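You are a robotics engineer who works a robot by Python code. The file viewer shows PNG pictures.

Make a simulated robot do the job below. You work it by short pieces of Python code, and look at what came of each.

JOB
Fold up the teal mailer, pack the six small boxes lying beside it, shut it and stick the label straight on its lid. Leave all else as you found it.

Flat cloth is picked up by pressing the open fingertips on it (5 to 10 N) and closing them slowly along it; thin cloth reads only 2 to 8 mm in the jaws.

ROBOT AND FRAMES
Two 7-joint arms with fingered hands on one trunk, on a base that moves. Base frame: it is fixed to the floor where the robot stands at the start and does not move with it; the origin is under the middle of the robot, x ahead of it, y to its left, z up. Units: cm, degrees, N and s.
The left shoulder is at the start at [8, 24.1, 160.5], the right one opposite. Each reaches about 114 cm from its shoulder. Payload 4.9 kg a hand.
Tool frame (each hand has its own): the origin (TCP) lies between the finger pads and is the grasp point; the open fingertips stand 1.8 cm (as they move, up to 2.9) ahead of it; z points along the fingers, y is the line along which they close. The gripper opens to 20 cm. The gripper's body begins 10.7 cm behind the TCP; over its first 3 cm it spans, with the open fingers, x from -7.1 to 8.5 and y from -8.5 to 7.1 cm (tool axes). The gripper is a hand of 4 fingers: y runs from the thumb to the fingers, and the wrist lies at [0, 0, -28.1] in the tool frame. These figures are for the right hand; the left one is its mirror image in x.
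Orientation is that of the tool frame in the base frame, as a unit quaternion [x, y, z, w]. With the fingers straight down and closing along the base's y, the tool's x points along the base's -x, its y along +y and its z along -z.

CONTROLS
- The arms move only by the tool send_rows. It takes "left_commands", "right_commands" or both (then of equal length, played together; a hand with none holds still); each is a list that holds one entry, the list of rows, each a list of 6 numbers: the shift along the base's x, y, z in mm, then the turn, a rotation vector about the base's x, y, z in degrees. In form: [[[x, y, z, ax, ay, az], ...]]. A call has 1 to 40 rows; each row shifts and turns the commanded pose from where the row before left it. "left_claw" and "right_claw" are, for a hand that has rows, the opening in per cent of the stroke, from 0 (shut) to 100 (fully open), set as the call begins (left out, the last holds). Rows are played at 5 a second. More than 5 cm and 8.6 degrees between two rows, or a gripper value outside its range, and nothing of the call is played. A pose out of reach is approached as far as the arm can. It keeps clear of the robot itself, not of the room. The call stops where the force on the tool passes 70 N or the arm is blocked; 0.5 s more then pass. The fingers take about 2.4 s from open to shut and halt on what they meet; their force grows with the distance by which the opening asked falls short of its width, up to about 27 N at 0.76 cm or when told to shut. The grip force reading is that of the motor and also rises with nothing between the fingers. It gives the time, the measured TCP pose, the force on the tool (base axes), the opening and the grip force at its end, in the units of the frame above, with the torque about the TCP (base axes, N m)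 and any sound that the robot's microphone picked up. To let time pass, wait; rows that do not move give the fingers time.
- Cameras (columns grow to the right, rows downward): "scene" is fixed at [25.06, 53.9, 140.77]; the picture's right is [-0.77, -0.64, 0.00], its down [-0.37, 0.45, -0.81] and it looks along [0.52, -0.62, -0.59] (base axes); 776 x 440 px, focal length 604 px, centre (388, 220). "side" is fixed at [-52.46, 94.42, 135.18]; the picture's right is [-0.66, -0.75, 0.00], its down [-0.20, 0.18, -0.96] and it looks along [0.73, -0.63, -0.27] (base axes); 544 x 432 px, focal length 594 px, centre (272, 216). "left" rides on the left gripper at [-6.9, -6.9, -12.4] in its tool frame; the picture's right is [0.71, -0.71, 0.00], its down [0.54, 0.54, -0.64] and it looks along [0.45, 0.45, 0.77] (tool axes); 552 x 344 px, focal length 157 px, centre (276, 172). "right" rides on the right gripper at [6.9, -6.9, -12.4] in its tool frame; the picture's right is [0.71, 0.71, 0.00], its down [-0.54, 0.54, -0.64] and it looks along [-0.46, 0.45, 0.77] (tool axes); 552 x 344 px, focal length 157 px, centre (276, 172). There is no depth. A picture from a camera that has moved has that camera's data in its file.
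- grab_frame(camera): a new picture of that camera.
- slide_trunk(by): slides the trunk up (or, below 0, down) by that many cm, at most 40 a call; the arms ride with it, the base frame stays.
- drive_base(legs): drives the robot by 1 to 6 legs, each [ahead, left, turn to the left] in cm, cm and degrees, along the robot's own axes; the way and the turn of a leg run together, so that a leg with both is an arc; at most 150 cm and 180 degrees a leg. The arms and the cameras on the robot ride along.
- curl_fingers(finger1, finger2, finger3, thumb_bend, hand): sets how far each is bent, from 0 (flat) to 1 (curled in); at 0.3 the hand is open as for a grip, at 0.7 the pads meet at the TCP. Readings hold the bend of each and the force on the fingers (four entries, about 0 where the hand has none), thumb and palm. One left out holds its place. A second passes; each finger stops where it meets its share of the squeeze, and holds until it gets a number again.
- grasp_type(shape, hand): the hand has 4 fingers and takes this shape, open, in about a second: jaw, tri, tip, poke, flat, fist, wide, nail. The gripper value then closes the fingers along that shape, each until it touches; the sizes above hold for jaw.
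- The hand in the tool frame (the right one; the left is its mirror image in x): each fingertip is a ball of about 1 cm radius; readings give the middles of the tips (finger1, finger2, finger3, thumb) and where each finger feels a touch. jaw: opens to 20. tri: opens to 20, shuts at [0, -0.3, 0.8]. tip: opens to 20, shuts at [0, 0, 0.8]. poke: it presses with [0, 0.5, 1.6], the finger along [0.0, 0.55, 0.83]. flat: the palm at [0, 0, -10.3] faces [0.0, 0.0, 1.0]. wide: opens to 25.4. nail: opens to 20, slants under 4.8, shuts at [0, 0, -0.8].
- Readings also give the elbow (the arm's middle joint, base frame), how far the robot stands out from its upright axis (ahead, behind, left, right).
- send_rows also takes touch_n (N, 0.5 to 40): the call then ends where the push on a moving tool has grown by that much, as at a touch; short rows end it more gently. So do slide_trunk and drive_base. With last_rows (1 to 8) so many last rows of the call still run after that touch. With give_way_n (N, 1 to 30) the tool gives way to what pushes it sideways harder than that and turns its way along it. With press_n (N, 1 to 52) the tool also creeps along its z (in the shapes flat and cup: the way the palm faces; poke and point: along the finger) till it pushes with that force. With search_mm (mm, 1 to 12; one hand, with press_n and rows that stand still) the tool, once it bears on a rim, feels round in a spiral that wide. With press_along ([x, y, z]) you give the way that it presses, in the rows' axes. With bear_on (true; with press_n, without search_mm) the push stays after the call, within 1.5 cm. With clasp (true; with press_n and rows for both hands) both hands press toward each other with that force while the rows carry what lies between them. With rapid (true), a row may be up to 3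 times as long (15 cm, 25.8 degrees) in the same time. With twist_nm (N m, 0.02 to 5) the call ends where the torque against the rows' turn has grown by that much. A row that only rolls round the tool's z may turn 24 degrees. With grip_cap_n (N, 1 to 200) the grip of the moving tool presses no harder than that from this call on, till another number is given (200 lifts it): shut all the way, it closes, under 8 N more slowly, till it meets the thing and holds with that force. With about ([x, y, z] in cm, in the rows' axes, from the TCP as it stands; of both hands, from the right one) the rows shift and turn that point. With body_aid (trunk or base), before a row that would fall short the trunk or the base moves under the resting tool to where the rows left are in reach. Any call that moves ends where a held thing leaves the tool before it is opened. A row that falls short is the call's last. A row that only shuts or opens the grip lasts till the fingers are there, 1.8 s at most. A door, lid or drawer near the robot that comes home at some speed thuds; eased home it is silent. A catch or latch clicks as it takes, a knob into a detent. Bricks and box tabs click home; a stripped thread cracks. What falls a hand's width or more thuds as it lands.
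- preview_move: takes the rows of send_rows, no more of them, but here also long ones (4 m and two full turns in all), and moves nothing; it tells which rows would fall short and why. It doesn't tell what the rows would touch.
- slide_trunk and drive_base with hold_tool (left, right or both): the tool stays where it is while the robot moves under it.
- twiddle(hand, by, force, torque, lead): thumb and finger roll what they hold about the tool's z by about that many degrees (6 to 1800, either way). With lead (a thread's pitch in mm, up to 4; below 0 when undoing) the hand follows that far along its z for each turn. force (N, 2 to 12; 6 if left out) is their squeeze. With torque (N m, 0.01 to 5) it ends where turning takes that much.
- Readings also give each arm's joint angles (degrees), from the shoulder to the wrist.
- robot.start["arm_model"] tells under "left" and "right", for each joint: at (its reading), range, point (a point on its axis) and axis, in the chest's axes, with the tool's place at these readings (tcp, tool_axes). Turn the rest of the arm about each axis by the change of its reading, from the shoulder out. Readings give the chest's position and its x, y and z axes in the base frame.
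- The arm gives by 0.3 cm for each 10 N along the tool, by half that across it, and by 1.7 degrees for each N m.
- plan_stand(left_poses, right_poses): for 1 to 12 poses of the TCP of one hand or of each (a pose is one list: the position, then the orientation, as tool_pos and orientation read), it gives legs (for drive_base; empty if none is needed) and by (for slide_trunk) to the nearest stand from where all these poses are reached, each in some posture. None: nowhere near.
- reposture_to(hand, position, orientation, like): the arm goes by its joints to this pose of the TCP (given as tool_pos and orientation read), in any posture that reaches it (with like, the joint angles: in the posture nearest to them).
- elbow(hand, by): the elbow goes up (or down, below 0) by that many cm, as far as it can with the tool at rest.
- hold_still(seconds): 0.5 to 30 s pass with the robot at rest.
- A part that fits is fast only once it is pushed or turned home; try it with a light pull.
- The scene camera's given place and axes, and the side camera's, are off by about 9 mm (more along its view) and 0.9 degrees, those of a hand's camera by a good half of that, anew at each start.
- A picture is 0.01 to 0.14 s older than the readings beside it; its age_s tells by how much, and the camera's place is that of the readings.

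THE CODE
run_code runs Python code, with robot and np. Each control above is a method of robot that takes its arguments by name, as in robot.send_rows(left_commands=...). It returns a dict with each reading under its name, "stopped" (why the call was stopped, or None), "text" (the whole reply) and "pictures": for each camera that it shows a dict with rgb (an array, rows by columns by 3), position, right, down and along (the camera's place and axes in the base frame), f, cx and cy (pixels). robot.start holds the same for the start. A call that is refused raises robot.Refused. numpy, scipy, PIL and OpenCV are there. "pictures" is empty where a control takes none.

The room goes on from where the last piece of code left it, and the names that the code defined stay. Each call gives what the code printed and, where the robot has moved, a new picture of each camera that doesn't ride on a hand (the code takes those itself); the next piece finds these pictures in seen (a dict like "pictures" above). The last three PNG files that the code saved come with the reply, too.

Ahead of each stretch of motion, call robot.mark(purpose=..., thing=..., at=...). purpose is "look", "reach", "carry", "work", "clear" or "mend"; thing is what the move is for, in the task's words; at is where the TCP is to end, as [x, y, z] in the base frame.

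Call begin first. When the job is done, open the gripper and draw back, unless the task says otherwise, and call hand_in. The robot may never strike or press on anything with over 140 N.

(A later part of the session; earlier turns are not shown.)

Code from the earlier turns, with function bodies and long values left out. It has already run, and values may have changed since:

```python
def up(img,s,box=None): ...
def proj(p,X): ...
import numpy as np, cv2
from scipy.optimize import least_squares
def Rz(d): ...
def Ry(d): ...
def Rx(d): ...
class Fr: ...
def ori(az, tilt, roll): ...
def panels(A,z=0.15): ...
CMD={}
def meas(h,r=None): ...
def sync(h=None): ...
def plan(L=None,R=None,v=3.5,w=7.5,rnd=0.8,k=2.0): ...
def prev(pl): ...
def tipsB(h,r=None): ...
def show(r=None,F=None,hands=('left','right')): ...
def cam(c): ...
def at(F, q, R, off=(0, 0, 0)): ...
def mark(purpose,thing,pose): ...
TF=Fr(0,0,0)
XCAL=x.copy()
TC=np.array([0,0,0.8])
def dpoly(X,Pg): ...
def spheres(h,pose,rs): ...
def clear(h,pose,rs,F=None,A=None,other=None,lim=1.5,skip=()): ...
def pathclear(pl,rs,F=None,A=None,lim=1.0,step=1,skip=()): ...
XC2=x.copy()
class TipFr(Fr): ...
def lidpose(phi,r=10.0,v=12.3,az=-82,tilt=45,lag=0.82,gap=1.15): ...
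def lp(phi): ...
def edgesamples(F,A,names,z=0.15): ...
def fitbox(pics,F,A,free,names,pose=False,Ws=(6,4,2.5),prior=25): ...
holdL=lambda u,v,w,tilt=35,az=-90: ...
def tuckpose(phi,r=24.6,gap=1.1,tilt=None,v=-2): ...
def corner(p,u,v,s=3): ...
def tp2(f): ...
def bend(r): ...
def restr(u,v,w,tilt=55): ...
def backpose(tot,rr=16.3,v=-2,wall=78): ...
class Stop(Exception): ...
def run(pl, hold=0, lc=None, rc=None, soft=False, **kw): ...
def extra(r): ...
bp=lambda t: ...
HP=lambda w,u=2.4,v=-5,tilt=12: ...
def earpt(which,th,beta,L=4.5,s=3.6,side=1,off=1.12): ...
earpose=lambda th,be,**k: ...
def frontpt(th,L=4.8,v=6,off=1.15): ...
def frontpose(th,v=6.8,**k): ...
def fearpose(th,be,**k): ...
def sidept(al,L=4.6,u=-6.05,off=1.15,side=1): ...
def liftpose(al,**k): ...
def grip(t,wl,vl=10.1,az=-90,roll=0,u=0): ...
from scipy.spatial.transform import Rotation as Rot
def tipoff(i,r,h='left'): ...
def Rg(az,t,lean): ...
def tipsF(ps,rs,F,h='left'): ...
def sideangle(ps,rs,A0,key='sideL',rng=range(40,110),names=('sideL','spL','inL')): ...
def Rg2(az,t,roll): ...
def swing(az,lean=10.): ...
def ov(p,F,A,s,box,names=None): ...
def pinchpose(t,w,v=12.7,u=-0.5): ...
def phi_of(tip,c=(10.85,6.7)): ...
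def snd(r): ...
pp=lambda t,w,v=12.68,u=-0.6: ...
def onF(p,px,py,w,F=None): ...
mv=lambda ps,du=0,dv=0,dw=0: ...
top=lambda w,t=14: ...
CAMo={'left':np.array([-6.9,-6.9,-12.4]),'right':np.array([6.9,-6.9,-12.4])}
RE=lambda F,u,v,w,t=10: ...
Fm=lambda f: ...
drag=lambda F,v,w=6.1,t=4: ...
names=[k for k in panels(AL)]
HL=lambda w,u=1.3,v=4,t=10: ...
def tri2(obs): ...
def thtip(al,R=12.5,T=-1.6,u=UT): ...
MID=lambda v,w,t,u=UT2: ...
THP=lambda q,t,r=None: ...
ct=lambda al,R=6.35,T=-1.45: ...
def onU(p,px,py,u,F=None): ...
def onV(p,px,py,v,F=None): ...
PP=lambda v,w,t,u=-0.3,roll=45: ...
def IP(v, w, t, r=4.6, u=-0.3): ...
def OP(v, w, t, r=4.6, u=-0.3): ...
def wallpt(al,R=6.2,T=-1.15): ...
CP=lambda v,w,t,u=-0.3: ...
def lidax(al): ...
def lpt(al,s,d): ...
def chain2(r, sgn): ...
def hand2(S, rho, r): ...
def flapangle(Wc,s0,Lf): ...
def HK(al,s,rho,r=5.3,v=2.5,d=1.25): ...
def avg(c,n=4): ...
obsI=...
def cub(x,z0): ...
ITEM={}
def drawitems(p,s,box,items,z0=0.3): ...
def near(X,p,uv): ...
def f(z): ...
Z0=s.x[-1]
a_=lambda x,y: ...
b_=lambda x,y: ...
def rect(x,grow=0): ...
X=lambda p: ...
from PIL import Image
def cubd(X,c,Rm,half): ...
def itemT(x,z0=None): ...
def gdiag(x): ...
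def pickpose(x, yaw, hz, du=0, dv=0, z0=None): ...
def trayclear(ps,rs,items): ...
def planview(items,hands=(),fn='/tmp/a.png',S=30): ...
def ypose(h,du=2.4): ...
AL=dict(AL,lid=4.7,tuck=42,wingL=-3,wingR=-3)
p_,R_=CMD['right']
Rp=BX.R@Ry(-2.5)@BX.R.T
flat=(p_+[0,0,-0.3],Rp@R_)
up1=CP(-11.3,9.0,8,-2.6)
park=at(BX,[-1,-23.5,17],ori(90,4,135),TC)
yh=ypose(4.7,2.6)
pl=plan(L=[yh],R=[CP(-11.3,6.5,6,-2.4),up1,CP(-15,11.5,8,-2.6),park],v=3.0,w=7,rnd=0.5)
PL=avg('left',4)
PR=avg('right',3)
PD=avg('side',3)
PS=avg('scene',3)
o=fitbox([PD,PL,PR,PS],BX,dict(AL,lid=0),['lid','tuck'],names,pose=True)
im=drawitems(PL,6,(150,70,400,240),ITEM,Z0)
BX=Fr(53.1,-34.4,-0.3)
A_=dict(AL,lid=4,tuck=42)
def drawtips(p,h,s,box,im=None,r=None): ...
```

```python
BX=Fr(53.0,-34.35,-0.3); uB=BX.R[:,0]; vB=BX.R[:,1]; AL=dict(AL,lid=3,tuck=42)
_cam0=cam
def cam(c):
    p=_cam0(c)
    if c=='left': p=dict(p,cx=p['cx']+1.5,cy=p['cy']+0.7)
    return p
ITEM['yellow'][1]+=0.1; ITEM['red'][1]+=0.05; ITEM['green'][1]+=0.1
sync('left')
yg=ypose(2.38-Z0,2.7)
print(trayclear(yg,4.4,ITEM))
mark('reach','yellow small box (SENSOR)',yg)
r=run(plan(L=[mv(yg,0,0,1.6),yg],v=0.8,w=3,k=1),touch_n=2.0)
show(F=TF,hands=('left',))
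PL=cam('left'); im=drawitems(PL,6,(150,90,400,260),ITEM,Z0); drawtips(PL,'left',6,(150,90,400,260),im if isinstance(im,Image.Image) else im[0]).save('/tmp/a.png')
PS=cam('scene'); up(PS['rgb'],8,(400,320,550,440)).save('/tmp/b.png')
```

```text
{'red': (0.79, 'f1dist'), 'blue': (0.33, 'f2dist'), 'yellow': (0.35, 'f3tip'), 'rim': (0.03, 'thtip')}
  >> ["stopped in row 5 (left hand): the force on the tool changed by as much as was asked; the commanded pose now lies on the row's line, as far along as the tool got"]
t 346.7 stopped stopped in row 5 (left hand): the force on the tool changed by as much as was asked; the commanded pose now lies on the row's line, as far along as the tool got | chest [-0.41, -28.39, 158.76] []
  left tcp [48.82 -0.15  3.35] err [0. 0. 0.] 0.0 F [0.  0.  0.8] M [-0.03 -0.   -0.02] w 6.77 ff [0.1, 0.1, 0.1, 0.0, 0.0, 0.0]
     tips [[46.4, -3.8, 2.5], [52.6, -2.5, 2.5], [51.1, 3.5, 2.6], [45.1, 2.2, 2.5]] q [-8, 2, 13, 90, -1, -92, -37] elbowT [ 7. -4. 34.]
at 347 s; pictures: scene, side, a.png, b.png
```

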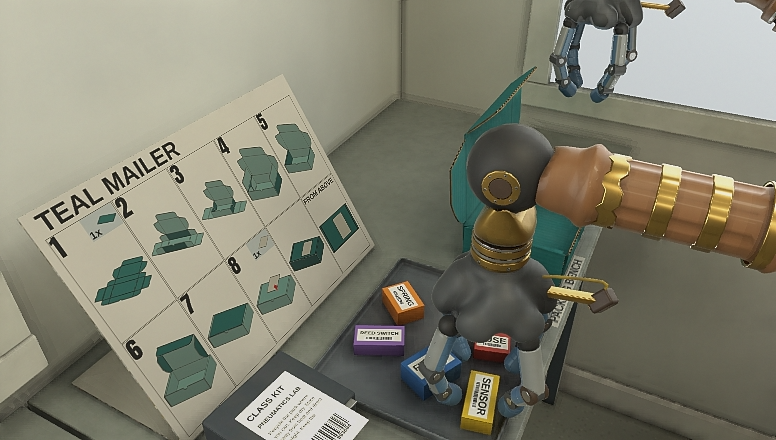

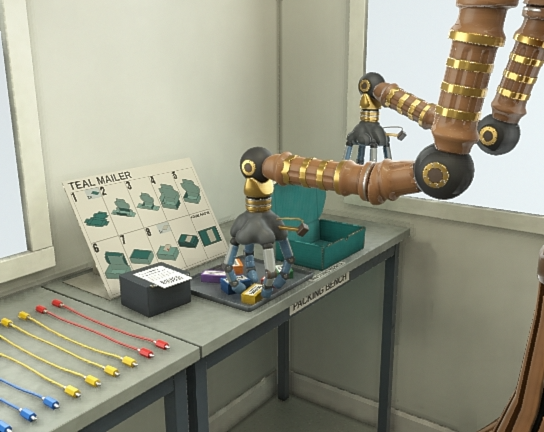

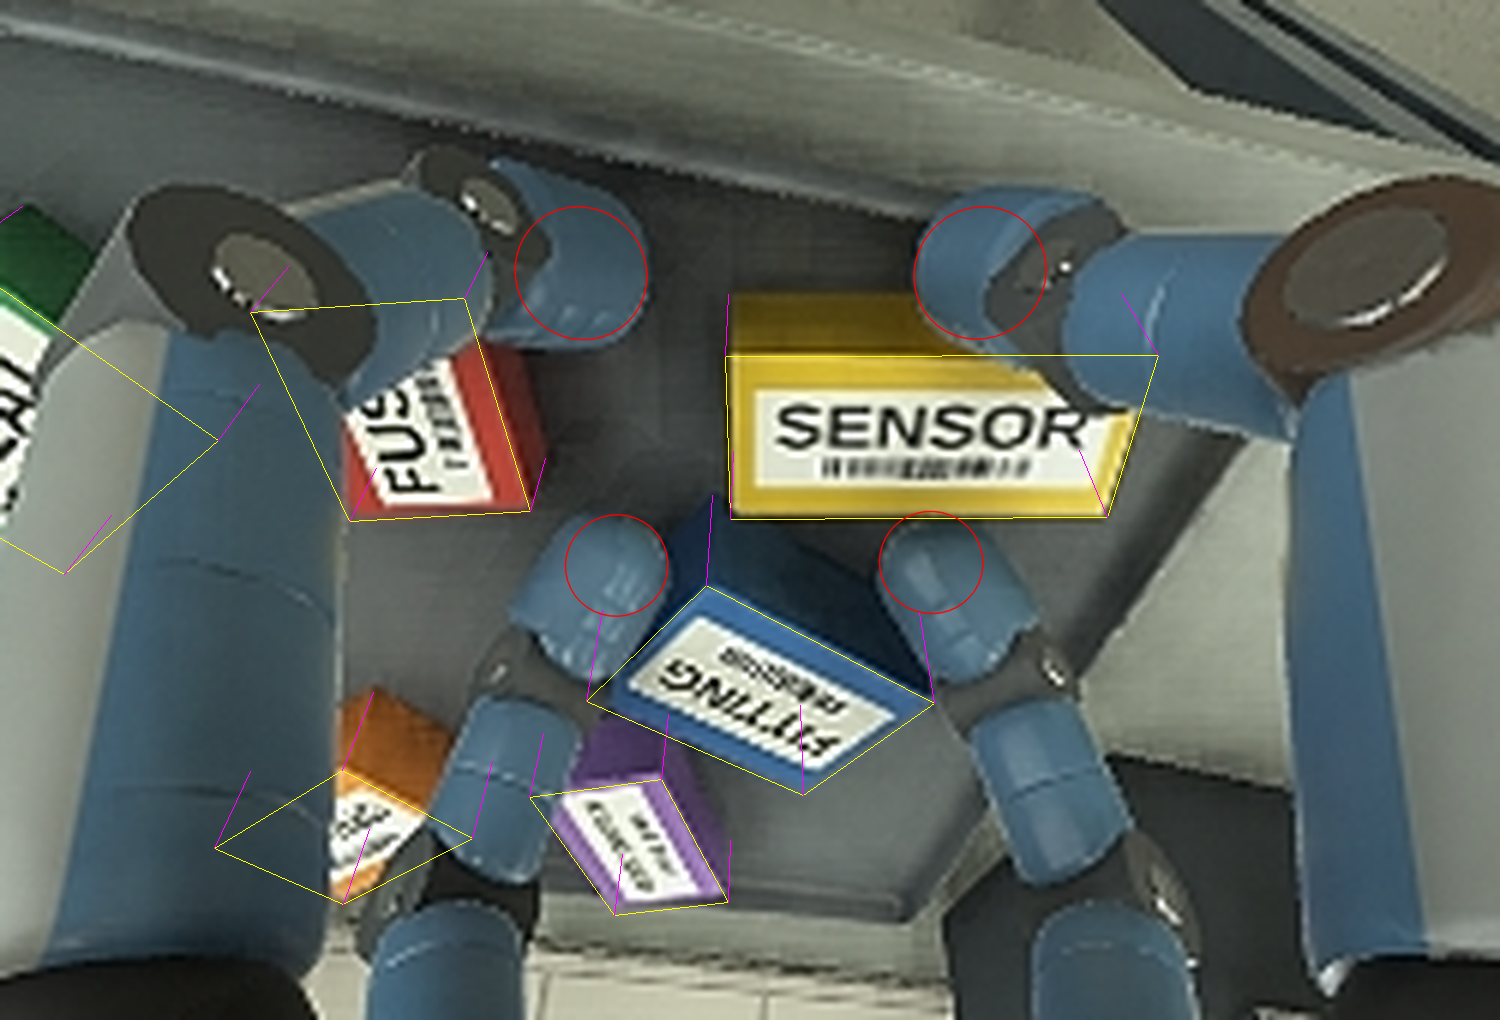

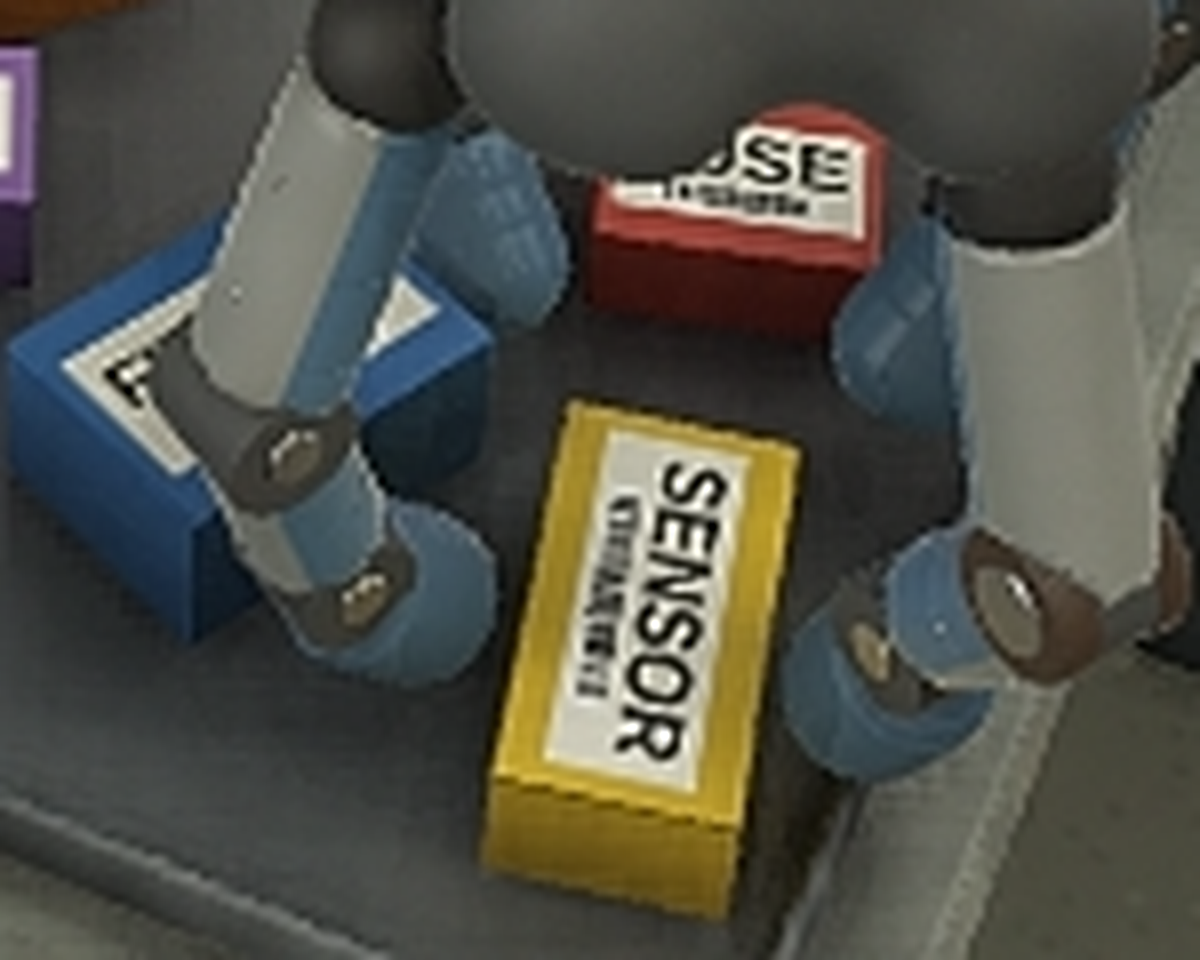

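```python
g=mv(CMD['left'],0,0,-0.06)
r=run({'left':[g]},hold=2,lc=25)
show(F=TF,hands=('left',))
PL=cam('left'); im=drawitems(PL,6,(150,90,400,260),ITEM,Z0); drawtips(PL,'left',6,(150,90,400,260),im if isinstance(im,Image.Image) else im[0]).save('/tmp/a.png')
PS=cam('scene'); up(PS['rgb'],8,(400,320,550,440)).save('/tmp/b.png')
```

```text
>> ['left_mean force: [-0.17, -0.29, 0.37]', 'left_touch: [[-1.98, -0.54, 0.55], [0.18, 2.11, 0.53], [2.89, -0.34, 0.64], [0.51, -2.79, 0.72]]', 'right_mean force: [-0.13, -0.45, -0.06]']
t 348.4 stopped None | chest [-0.4, -28.39, 158.76] [('left_touch', [[-1.98, -0.54, 0.55], [0.18, 2.11, 0.53], [2.89, -0.34, 0.64], [0.51, -2.79, 0.72]])]
  left tcp [48.79 -0.23  3.26] err [-0.03 -0.08 -0.03] 0.2 F [ 0.  -0.3  0.9] M [-0.01  0.   -0.01] w 5.11 ff [2.1, 2.3, 8.3, 0.0, 8.9, 0.0]
     tips [[47.5, -2.4, 2.8], [51.1, -1.9, 2.9], [50.9, 2.5, 2.7], [46.0, 1.6, 2.6]] q [-8, 2, 12, 90, -1, -92, -37] elbowT [ 7. -4. 34.]
at 348 s; pictures: scene, side, a.png, b.png
```

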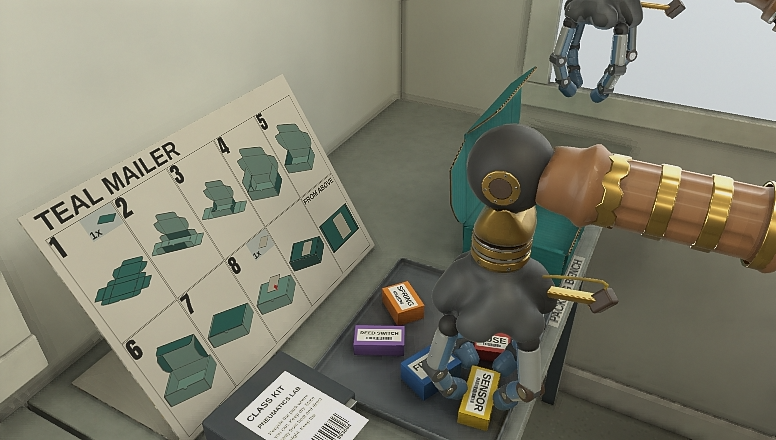

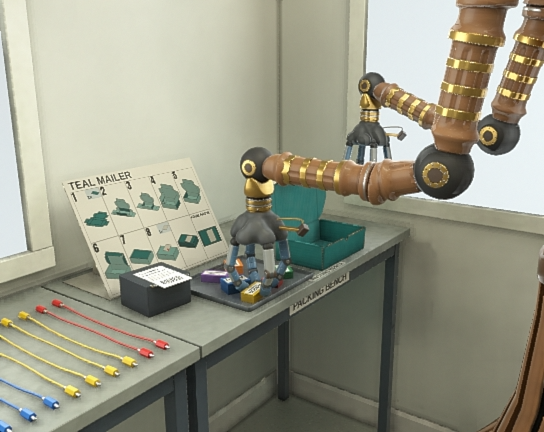

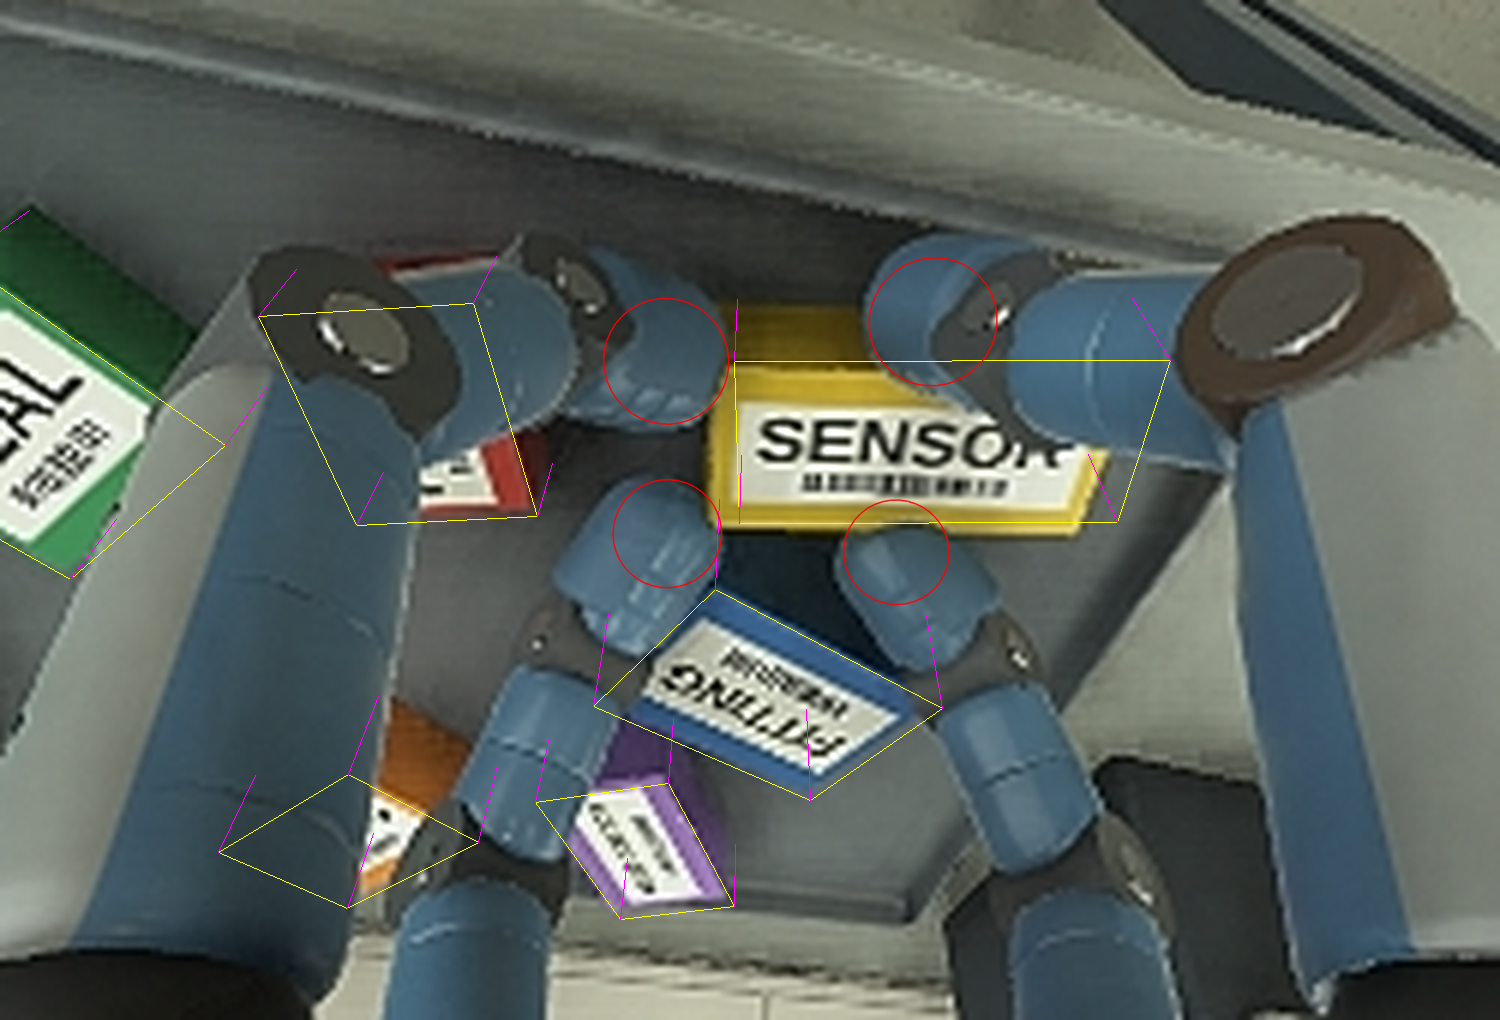

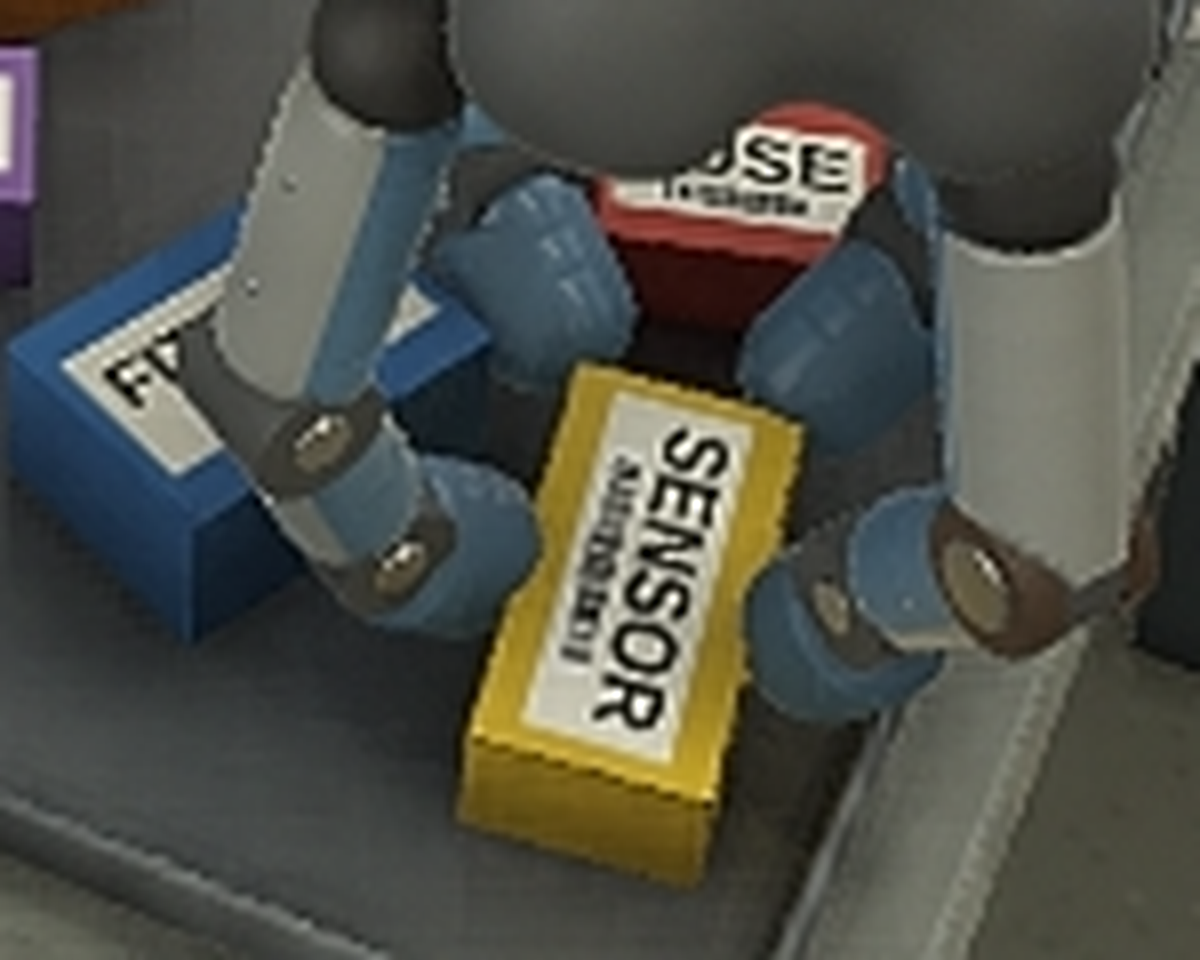

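```python
def corners(c,Rm,dims):
    return {(sx,sy,sz):c+Rm@(np.array([sx,sy,sz])*np.array(dims)/2) for sx in(1,-1) for sy in(1,-1) for sz in(1,-1)}
def fitcub(obs,c0,R0,dims,w=(3,3,3,0.15,0.15,0.05)):
    # obs: list of (pic,x,y); corners matched by nearest projection; base frame
    def mk(x): return c0+x[:3],Rot.from_rotvec(np.radians(x[3:])).as_matrix()@R0
    x=np.zeros(6)
    for it in range(2):
        C_=corners(*mk(x),dims); ks=list(C_)
        m=[ks[np.argmin([np.linalg.norm(proj(p,C_[k])-[px,py]) for k in ks])] for p,px,py in obs]
        def res(x):
            C_=corners(*mk(x),dims)
            return np.r_[np.concatenate([proj(p,C_[k])-[px,py] for k,(p,px,py) in zip(m,obs)]),x*np.array(w)*[0.3,0.3,0.3,1,1,1]]
        s=least_squares(res,x); x=s.x
    print('fitcub shift',x.round(2),'rms',np.sqrt((s.fun[:-6]**2).mean()).round(2),m)
    return mk(x)
def itemB(x):
    c,Rm,h=itemT(x); return TF.p(c),TF.R@Rm,2*h
def ob(p,s,o,pts): return [(p,o[0]+x/s,o[1]+y/s) for x,y in pts]
c0,R0,dims=itemB(ITEM['yellow'])
cY,RY=fitcub(ob(PS,8,(400,320),[(581,364),(805,427),(716,803),(471,735),(694,889),(458,822)])+ob(PL,6,(150,90),[(709,528),(1076,535),(706,370)]),c0+TF.R@[0,-0.4,0.1],R0,dims)
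print(TF.inv(cY).round(2),Rot.from_matrix(TF.R.T@RY).as_euler('ZYX',degrees=True).round(1))
def sethold(c,Rm,dims):
    p,R=meas('left'); return dict(o=R.T@(c-p),R=R.T@Rm,d=np.array(dims))
HD=sethold(cY,RY,dims)
def heldat(ps,H): return ps[0]+ps[1]@H['o'],ps[1]@H['R']
def placepose(H,u,v,wb,tu=0,tv=0,yaw=0,F=None):
    # hand upright (pair config, camera near) turned by yaw, leaning tu toward the robot and tv to the left; lowest corner of the held box at wb
    F=F or BX
    R=F.R@Rx(-tv)@Ry(-tu)@Rz(yaw)@ori(0,0,135)
    C_=np.array(list(corners(R@H['o'],R@H['R'],H['d']).values()))
    p=F.p([u,v,0])-R@H['o']; p[2]=F.p([0,0,wb])[2]-C_[:,2].min()
    return p,R
PLACED={}
def cubpts(c,Rm,d,n=5):
    g=np.linspace(-.5,.5,n); G=np.array([[x,y,z] for x in g for y in g for z in (-.5,0,.5) if max(abs(x),abs(y))==.5 or z==-.5])
    return c+(G*d)@Rm.T
def packclear(ps,rs,H=None,lim=0.8,items=None):
    out=clear('left',ps,rs,BX,AL,other=(CMD['right'],3.2),lim=lim,skip=('items','tray','table','earbL','earbR','earfL','earfR','sideL','sideR'))
    X,rad,N=spheres('left',ps,rs)
    obs=dict(PLACED); obs.update({k:itemB(x) for k,x in (items or {}).items()})
    for k,(c,Rm,d) in obs.items():
        dd=cubd(X,c,Rm,d/2)-rad; i=dd.argmin()
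        if dd[i]<lim: out[k]=(round(float(dd[i]),2),N[i])
    if H is not None:
        Q=cubpts(*heldat(ps,H),H['d']); QF=BX.inv(Q)
        for k,Pg in panels(AL,0.18).items():
            if k in('inL','inR','spL','spR','sideL','front','back'):
                dd=dpoly(QF,Pg).min()-0.15
                if dd<lim: out['box-'+k]=round(float(dd),2)
        for k,(c,Rm,d) in obs.items():
            dd=cubd(Q,c,Rm,d/2).min()
            if dd<lim: out['box-'+k]=round(float(dd),2)
    return out
def checkpl(pl,rs,H=None,lim=0.8,items=None):
    for i,ps in enumerate(pl['left']):
        c=packclear(ps,rs,H,lim,items)
        if c: print(i,BX.inv(ps[0]).round(1),c)
ONTRAY={k:v for k,v in ITEM.items() if k!='yellow'}
sync('left')
end=placepose(HD,-0.3,5.9,0.95,2)
way=[mv(CMD['left'],0,0,3.0),placepose(HD,-4.2,27,7.6,3,0,8),placepose(HD,-3.6,12,8.3,7),placepose(HD,-3.0,6.1,8.0,7),placepose(HD,-1.2,5.9,4.2,5),end]
pl=plan(L=way,v=3.2,w=7,rnd=0.6)
print(BX.inv(end[0]).round(2),Rot.from_matrix(BX.R.T@heldat(end,HD)[1]).as_euler('ZYX',degrees=True).round(1))
checkpl(pl,3.7,HD,1.0,ONTRAY); prev(pl)
```

```text
fitcub shift [ 0.25  0.01  0.01 -1.38 -1.45 -3.42] rms 0.66 [(1, 1, 1), (1, -1, 1), (-1, -1, 1), (-1, 1, 1), (-1, -1, -1), (-1, 1, -1), (1, 1, 1), (-1, 1, 1), (1, -1, 1)]
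[48.44  1.93  1.83] [-80.9  -1.8   0.8]
[-0.47  3.73  3.61] [-93.4  -1.9   2.8]
0 [-4.4 34.1  4.5] {'blue': (0.26, 'f2tip')}
11 [-2.9  4.1  9.8] {'box-spL': 0.93, 'box-inL': 0.93}
preview 15 rows: every row is in reach
left fingertips at the last pose, as now bent (base frame): [[56.4, -21.3, 83.1], [60.1, -20.7, 83.3], [59.9, -16.4, 83.1], [55.0, -17.2, 82.8]]
at 348 s; pictures: scene, side
```

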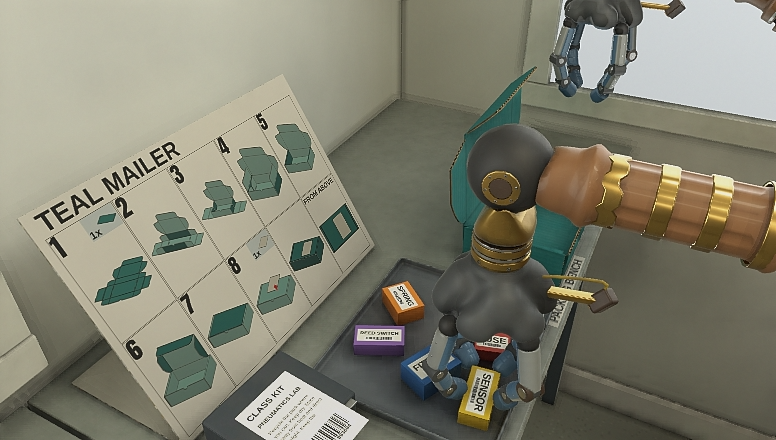

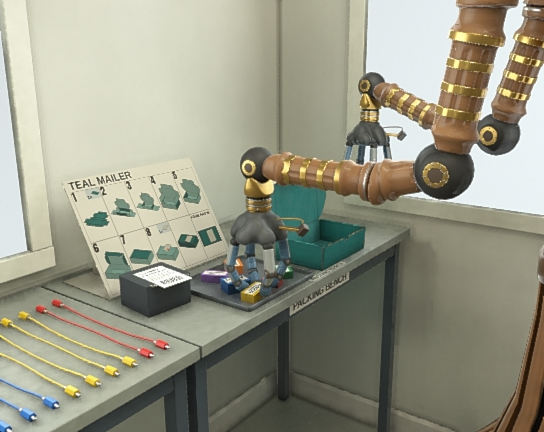

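```python
end=placepose(HD,-0.3,5.9,1.1,2,0,3)
way=[placepose(HD,-4.2,27,7.6,3,0,9),placepose(HD,-3.6,12,8.4,7,0,3),placepose(HD,-3.0,6.0,8.2,7,0,3),placepose(HD,-1.2,5.9,4.2,5,0,3),end]
mark('carry','yellow small box (SENSOR)',end)
r=run(plan(L=[mv(CMD['left'],0,0,2.6)],v=1.5,k=1))
print(r['left_finger forces'],r['left_wrist_force'])
if min(r['left_finger forces'][2],r['left_finger forces'][4])>3:
    r=run(plan(L=way,v=3.2,w=7,rnd=0.6))
show(F=BX,hands=('left',))
PL=avg('left',2); PR=avg('right',2); PS=cam('scene')
def drawcubs(p,s,box,cubs,im=None,col=(255,255,0)):
    im=np.array(im if im is not None else up(p['rgb'],s,box))
    for c,Rm,d in cubs:
        C_=corners(c,Rm,d)
        for k in C_:
            for j in range(3):
                if k[j]==1:
                    k2=list(k); k2[j]=-1
                    if j!=2 and k[2]==-1: continue
                    q=(proj(p,np.array([C_[k],C_[tuple(k2)]]))-box[:2])*s-0.5
                    cv2.polylines(im,[np.round(q*16).astype(np.int32)],False,col if j!=2 else (255,0,255),1,cv2.LINE_AA,4)
    return Image.fromarray(im)
def look(p,s,box,H=None,h=None,fn='/tmp/a.png'):
    cubs=list(PLACED.values())+([(*heldat(meas('left'),H),H['d'])] if H else [])
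    im=drawcubs(p,s,box,cubs,ov(p,BX,AL,s,box,['base','back','front','spL','inL','spR','inR','lid','tuck']))
    if h: im=drawtips(p,h,s,box,im)
    im.save(fn)
look(PL,4,(110,40,440,290),HD,'left'); look(PR,5,(310,45,552,250),HD,None,'/tmp/b.png')
```

```text
>> ['left_touch: [-, -, [3.09, -0.52, 0.84], [0.6, -2.81, 0.85]]']
[0.0, 0.0, 3.6, 0.1, 3.6, 0.1] [0.2, -0.1, 0.1]
  >> ['left_touch: [-, -, [3.13, -0.42, 0.67], [0.48, -2.87, 0.65]]']
t 352.8 stopped None | chest [-0.34, -28.79, 158.68] [('left_touch', [None, None, [3.13, -0.42, 0.67], [0.48, -2.87, 0.65]])]
  left tcp [-0.51  3.73  3.85] err [-0.15  0.01  0.08] 0.3 F [-0.2 -0.8 -0.2] M [ 0.    0.   -0.01] w 5.15 ff [0.0, 0.0, 5.3, 0.0, 5.4, 0.0]
     tips [[-2.5, 1.5, 3.1], [1.9, 1.7, 3.3], [2.0, 6.4, 3.2], [-3.0, 5.9, 3.0]] q [-25, 15, -4, 74, 0, -87, -13] elbowT [ 15. -11.  37.]
at 353 s; pictures: scene, side, a.png, b.png
```

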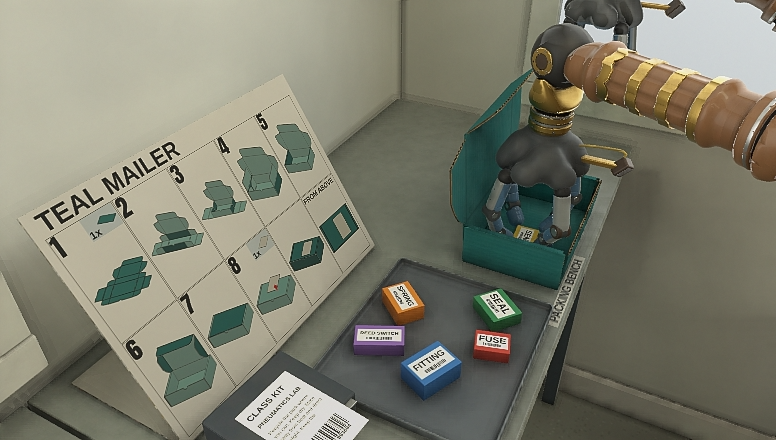

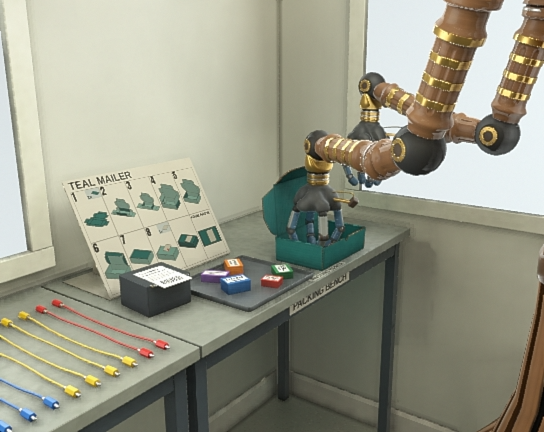

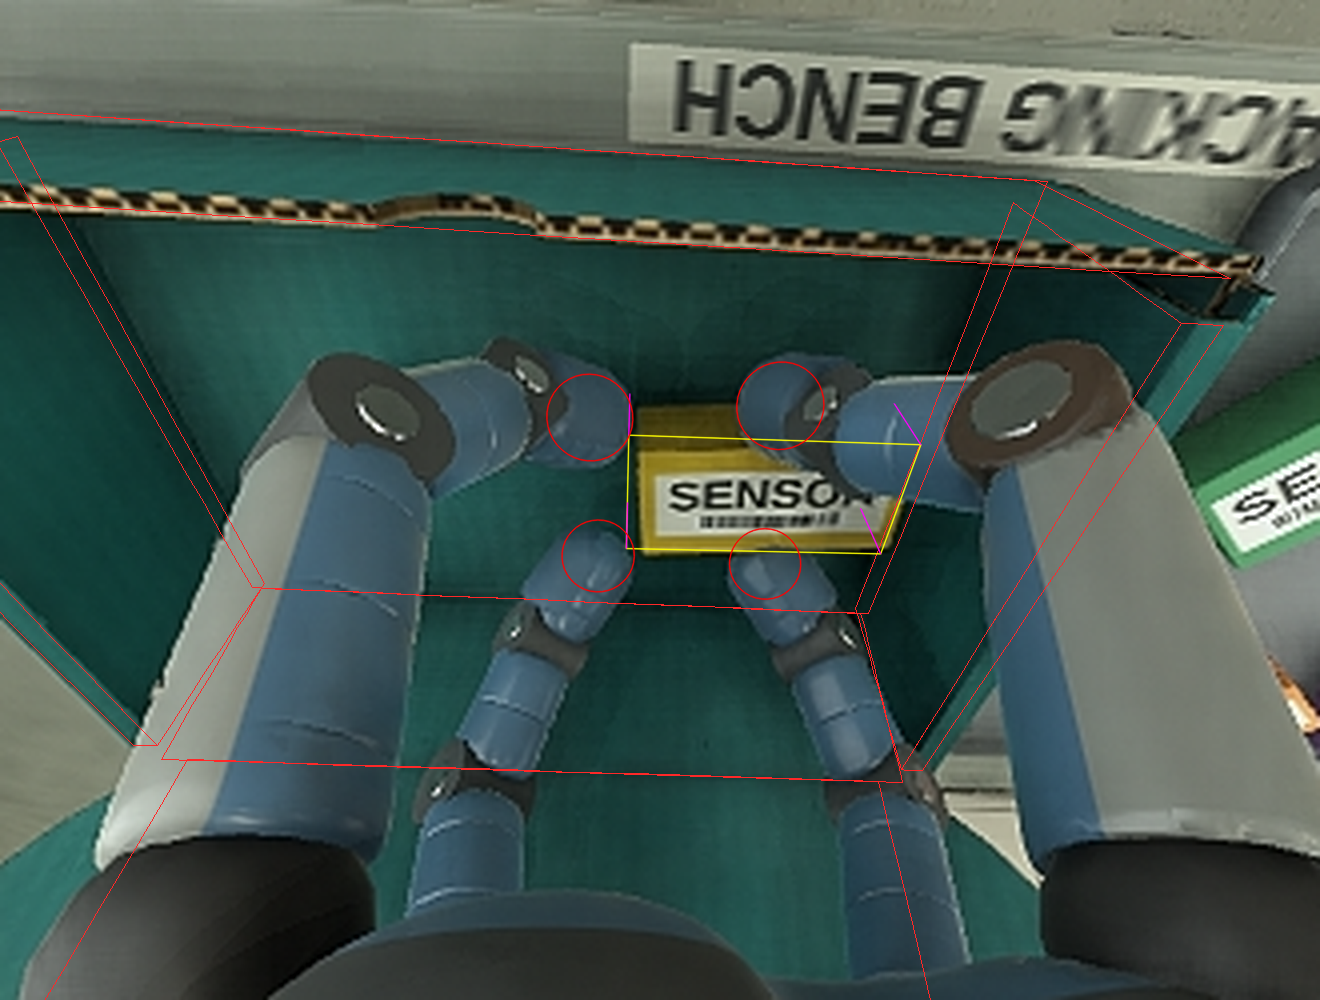

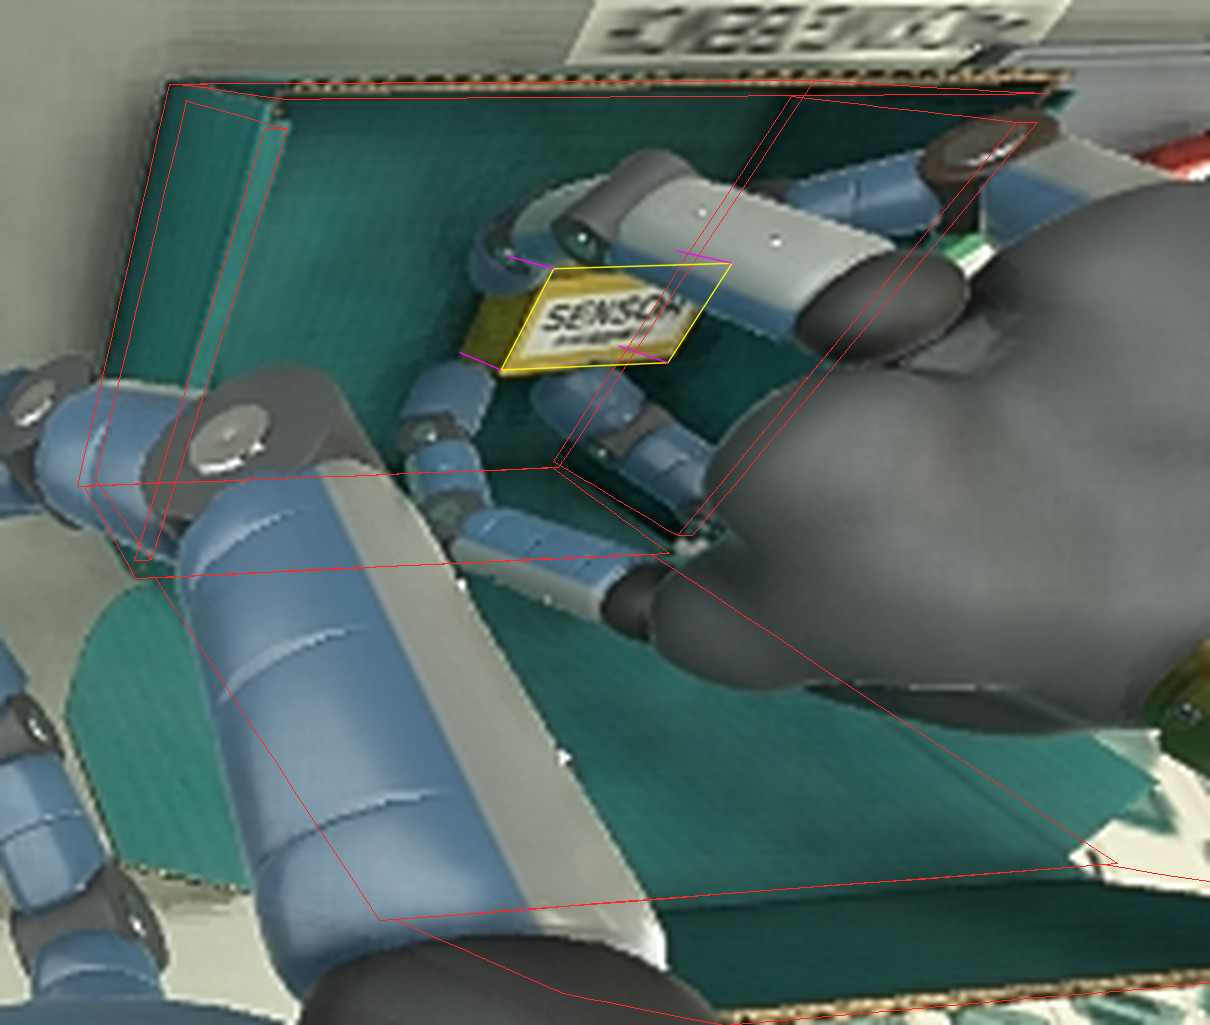

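```python
BX=Fr(53.0,-34.27,-0.3)
tg=mv(CMD['left'],0.05,-0.15,-1.25)
mark('carry','yellow small box (SENSOR)',tg)
r=run(plan(L=[tg],v=0.35,k=0.5),touch_n=1.8)
show(F=BX,hands=('left',))
c_,R_=heldat(meas('left'),HD); print('box centre',BX.inv(c_).round(2))
PL=avg('left',2); look(PL,6,(170,90,400,230),HD,'left')
def pickscore(k,du,dv,dy,hz,m=0.32,items=None):
    x=ITEM[k]; g=x[4]/2+1+m
    ps=pickpose(x,x[2]+dy,hz,du,dv)
    return trayclear(ps,g*2**.5,items or ONTRAY)
for k in ('orange','purple'):
    for du in np.arange(-2.4,2.5,0.4):
        print(k,round(du,1),pickscore(k,du,0,0,ITEM[k][5]-0.55))
```

```text
>> ['left_touch: [-, -, [3.11, -0.44, 0.74], [0.45, -2.83, 0.81]]', "stopped in row 4 (left hand): the force on the tool changed by as much as was asked; the commanded pose now lies on the row's line, as far along as the tool got"]
t 354.1 stopped stopped in row 4 (left hand): the force on the tool changed by as much as was asked; the commanded pose now lies on the row's line, as far along as the tool got | chest [-0.34, -28.8, 158.67] [('left_touch', [None, None, [3.11, -0.44, 0.74], [0.45, -2.83, 0.81]])]
  left tcp [-0.45  3.38  3.21] err [0. 0. 0.] 0.0 F [-0.2 -0.3 -0.9] M [ 0.01 -0.02 -0.01] w 5.03 ff [0.0, 0.0, 4.7, 0.0, 4.6, 0.0]
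     tips [[-2.4, 1.2, 2.5], [1.9, 1.3, 2.7], [2.1, 5.9, 2.5], [-3.0, 5.7, 2.3]] q [-25, 15, -4, 73, 0, -86, -13] elbowT [ 15. -11.  37.]
box centre [-0.4   5.56  1.77]
orange -2.4 {'orange': (0.32, 'f2tip'), 'purple': (-1.18, 'thtip'), 'rim': (0.97, 'f3tip')}
orange -2.0 {'orange': (0.32, 'f3tip'), 'purple': (-1.18, 'thtip'), 'rim': (0.71, 'f3tip')}
orange -1.6 {'orange': (0.32, 'f3tip'), 'purple': (-1.18, 'thtip'), 'rim': (0.49, 'f3tip')}
orange -1.2 {'orange': (0.32, 'f3tip'), 'purple': (-1.18, 'thtip'), 'rim': (0.3, 'f3tip')}
orange -0.8 {'orange': (0.32, 'f3tip'), 'purple': (-0.87, 'thtip'), 'rim': (0.16, 'f3tip')}
orange -0.4 {'orange': (0.32, 'f3tip'), 'purple': (-0.67, 'thdist'), 'rim': (0.1, 'f3tip')}
orange -0.0 {'orange': (0.41, 'f3tip'), 'purple': (-0.44, 'thdist'), 'rim': (0.1, 'f3tip')}
orange 0.4 {'orange': (0.32, 'thtip'), 'purple': (-0.11, 'thdist'), 'rim': (0.1, 'f3tip')}
orange 0.8 {'orange': (0.32, 'thtip'), 'purple': (0.19, 'thdist'), 'rim': (0.13, 'f3tip')}
orange 1.2 {'orange': (0.32, 'thtip'), 'purple': (0.47, 'thdist'), 'rim': (0.24, 'f3tip')}
orange 1.6 {'orange': (0.32, 'thtip'), 'purple': (0.78, 'thdist'), 'rim': (0.41, 'f3tip')}
orange 2.0 {'orange': (0.32, 'f1tip'), 'rim': (0.63, 'f3tip')}
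orange 2.4 {'orange': (0.32, 'thtip'), 'rim': (0.87, 'f3tip')}
purple -2.4 {'orange': (0.53, 'f1dist'), 'purple': (0.32, 'f2tip'), 'blue': (-1.45, 'thdist')}
purple -2.0 {'orange': (0.36, 'f1dist'), 'purple': (0.32, 'f2tip'), 'blue': (-1.24, 'thdist')}
purple -1.6 {'orange': (0.19, 'f1dist'), 'purple': (0.32, 'f2tip'), 'blue': (-1.24, 'thdist')}
purple -1.2 {'orange': (0.02, 'f1dist'), 'purple': (0.32, 'f2tip'), 'blue': (-1.07, 'thdist'), 'rim': (0.84, 'f2dist')}
purple -0.8 {'orange': (-0.15, 'f1dist'), 'purple': (0.32, 'f2tip'), 'blue': (-0.81, 'thdist'), 'rim': (0.59, 'f2tip')}
purple -0.4 {'orange': (-0.32, 'f1dist'), 'purple': (0.32, 'f2tip'), 'blue': (-0.69, 'thdist'), 'rim': (0.28, 'f2tip')}
purple -0.0 {'orange': (-0.49, 'f1dist'), 'purple': (0.32, 'f2tip'), 'blue': (-0.55, 'thdist'), 'rim': (0.01, 'f2tip')}
purple 0.4 {'orange': (-0.66, 'f1dist'), 'purple': (0.32, 'f1tip'), 'blue': (-0.35, 'thdist'), 'rim': (-0.2, 'f2tip'), 'disp': (1.39, 'f3mid')}
purple 0.8 {'orange': (-0.81, 'f1dist'), 'purple': (0.32, 'f1tip'), 'blue': (-0.12, 'thdist'), 'rim': (-0.27, 'f2tip'), 'disp': (1.22, 'f3mid')}
purple 1.2 {'orange': (-0.91, 'f1dist'), 'purple': (0.32, 'f1tip'), 'blue': (0.09, 'thdist'), 'rim': (-0.27, 'f2tip'), 'disp': (1.05, 'f3mid')}
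purple 1.6 {'orange': (-0.69, 'f1dist'), 'purple': (0.32, 'f1tip'), 'blue': (0.27, 'thdist'), 'rim': (-0.25, 'f2tip'), 'disp': (0.87, 'f3mid')}
purple 2.0 {'orange': (-0.35, 'f1dist'), 'purple': (0.32, 'f1tip'), 'blue': (0.47, 'thdist'), 'rim': (-0.11, 'f2tip'), 'disp': (0.7, 'f3mid')}
purple 2.4 {'orange': (-0.09, 'f1dist'), 'purple': (0.32, 'f1tip'), 'blue': (0.69, 'thdist'), 'rim': (0.14, 'f2tip'), 'disp': (0.53, 'f3mid')}
at 354 s; pictures: scene, side, a.png
```

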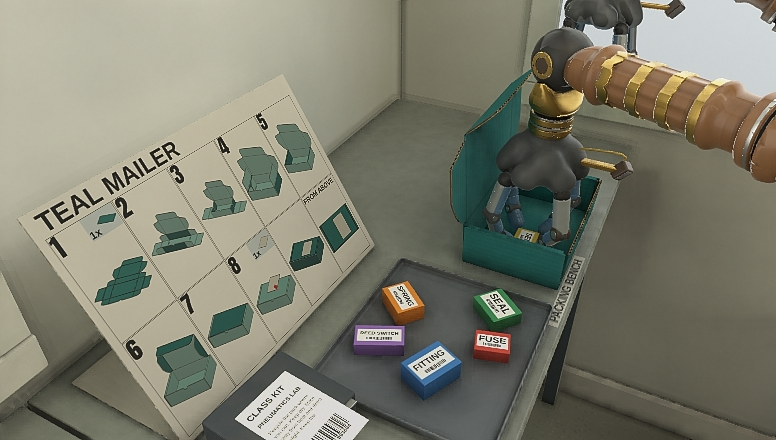

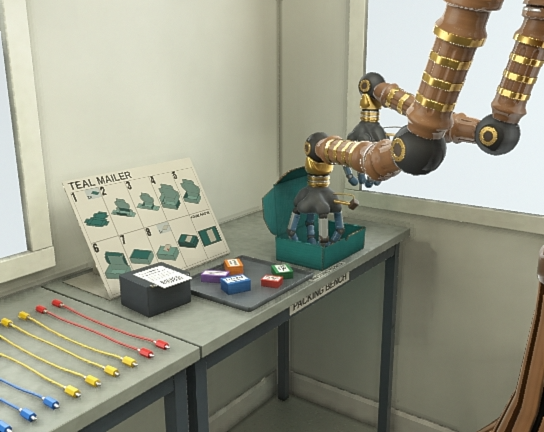

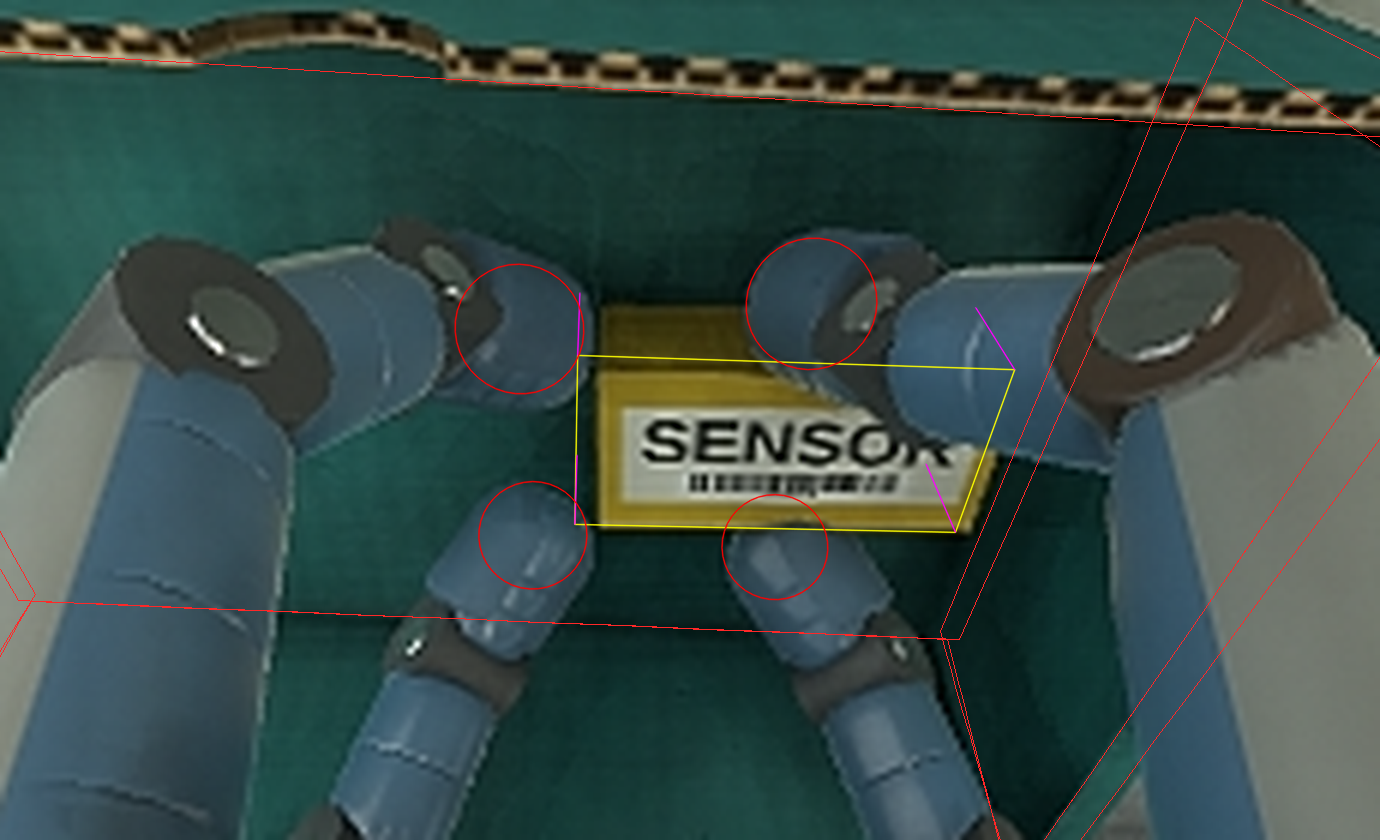

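```python
tg=mv(CMD['left'],0,0,-0.42)
r=run(plan(L=[tg],v=0.25,k=0.5),hold=2)
show(F=BX,hands=('left',))
c_,R_=heldat(meas('left'),HD); print('box centre',BX.inv(c_).round(2))
PL=avg('left',2); look(PL,6,(170,90,400,230),HD,'left')
PR=avg('right',2); look(PR,8,(380,70,490,150),HD,None,'/tmp/b.png')
```

```text
>> ['left_mean force: [-0.91, -0.53, 2.45]', 'left_touch: [-, -, [3.15, -0.48, 0.65], [0.46, -2.92, 0.76]]', 'right_mean force: [0.28, -0.17, -0.33]']
t 355.3 stopped None | chest [-0.39, -28.81, 158.68] [('left_touch', [None, None, [3.15, -0.48, 0.65], [0.46, -2.92, 0.76]])]
  left tcp [-0.24  3.45  2.8 ] err [0.21 0.07 0.01] 0.1 F [-0.5 -0.8  1.5] M [0.06 0.02 0.04] w 5.13 ff [0.1, 0.0, 3.3, 0.1, 3.9, 0.0]
     tips [[-2.3, 1.0, 2.0], [2.4, 1.2, 2.2], [2.3, 6.1, 2.1], [-2.8, 5.7, 1.9]] q [-25, 16, -4, 72, 0, -86, -13] elbowT [ 16. -11.  37.]
box centre [-0.19  5.63  1.36]
at 355 s; pictures: scene, side, a.png, b.png
```

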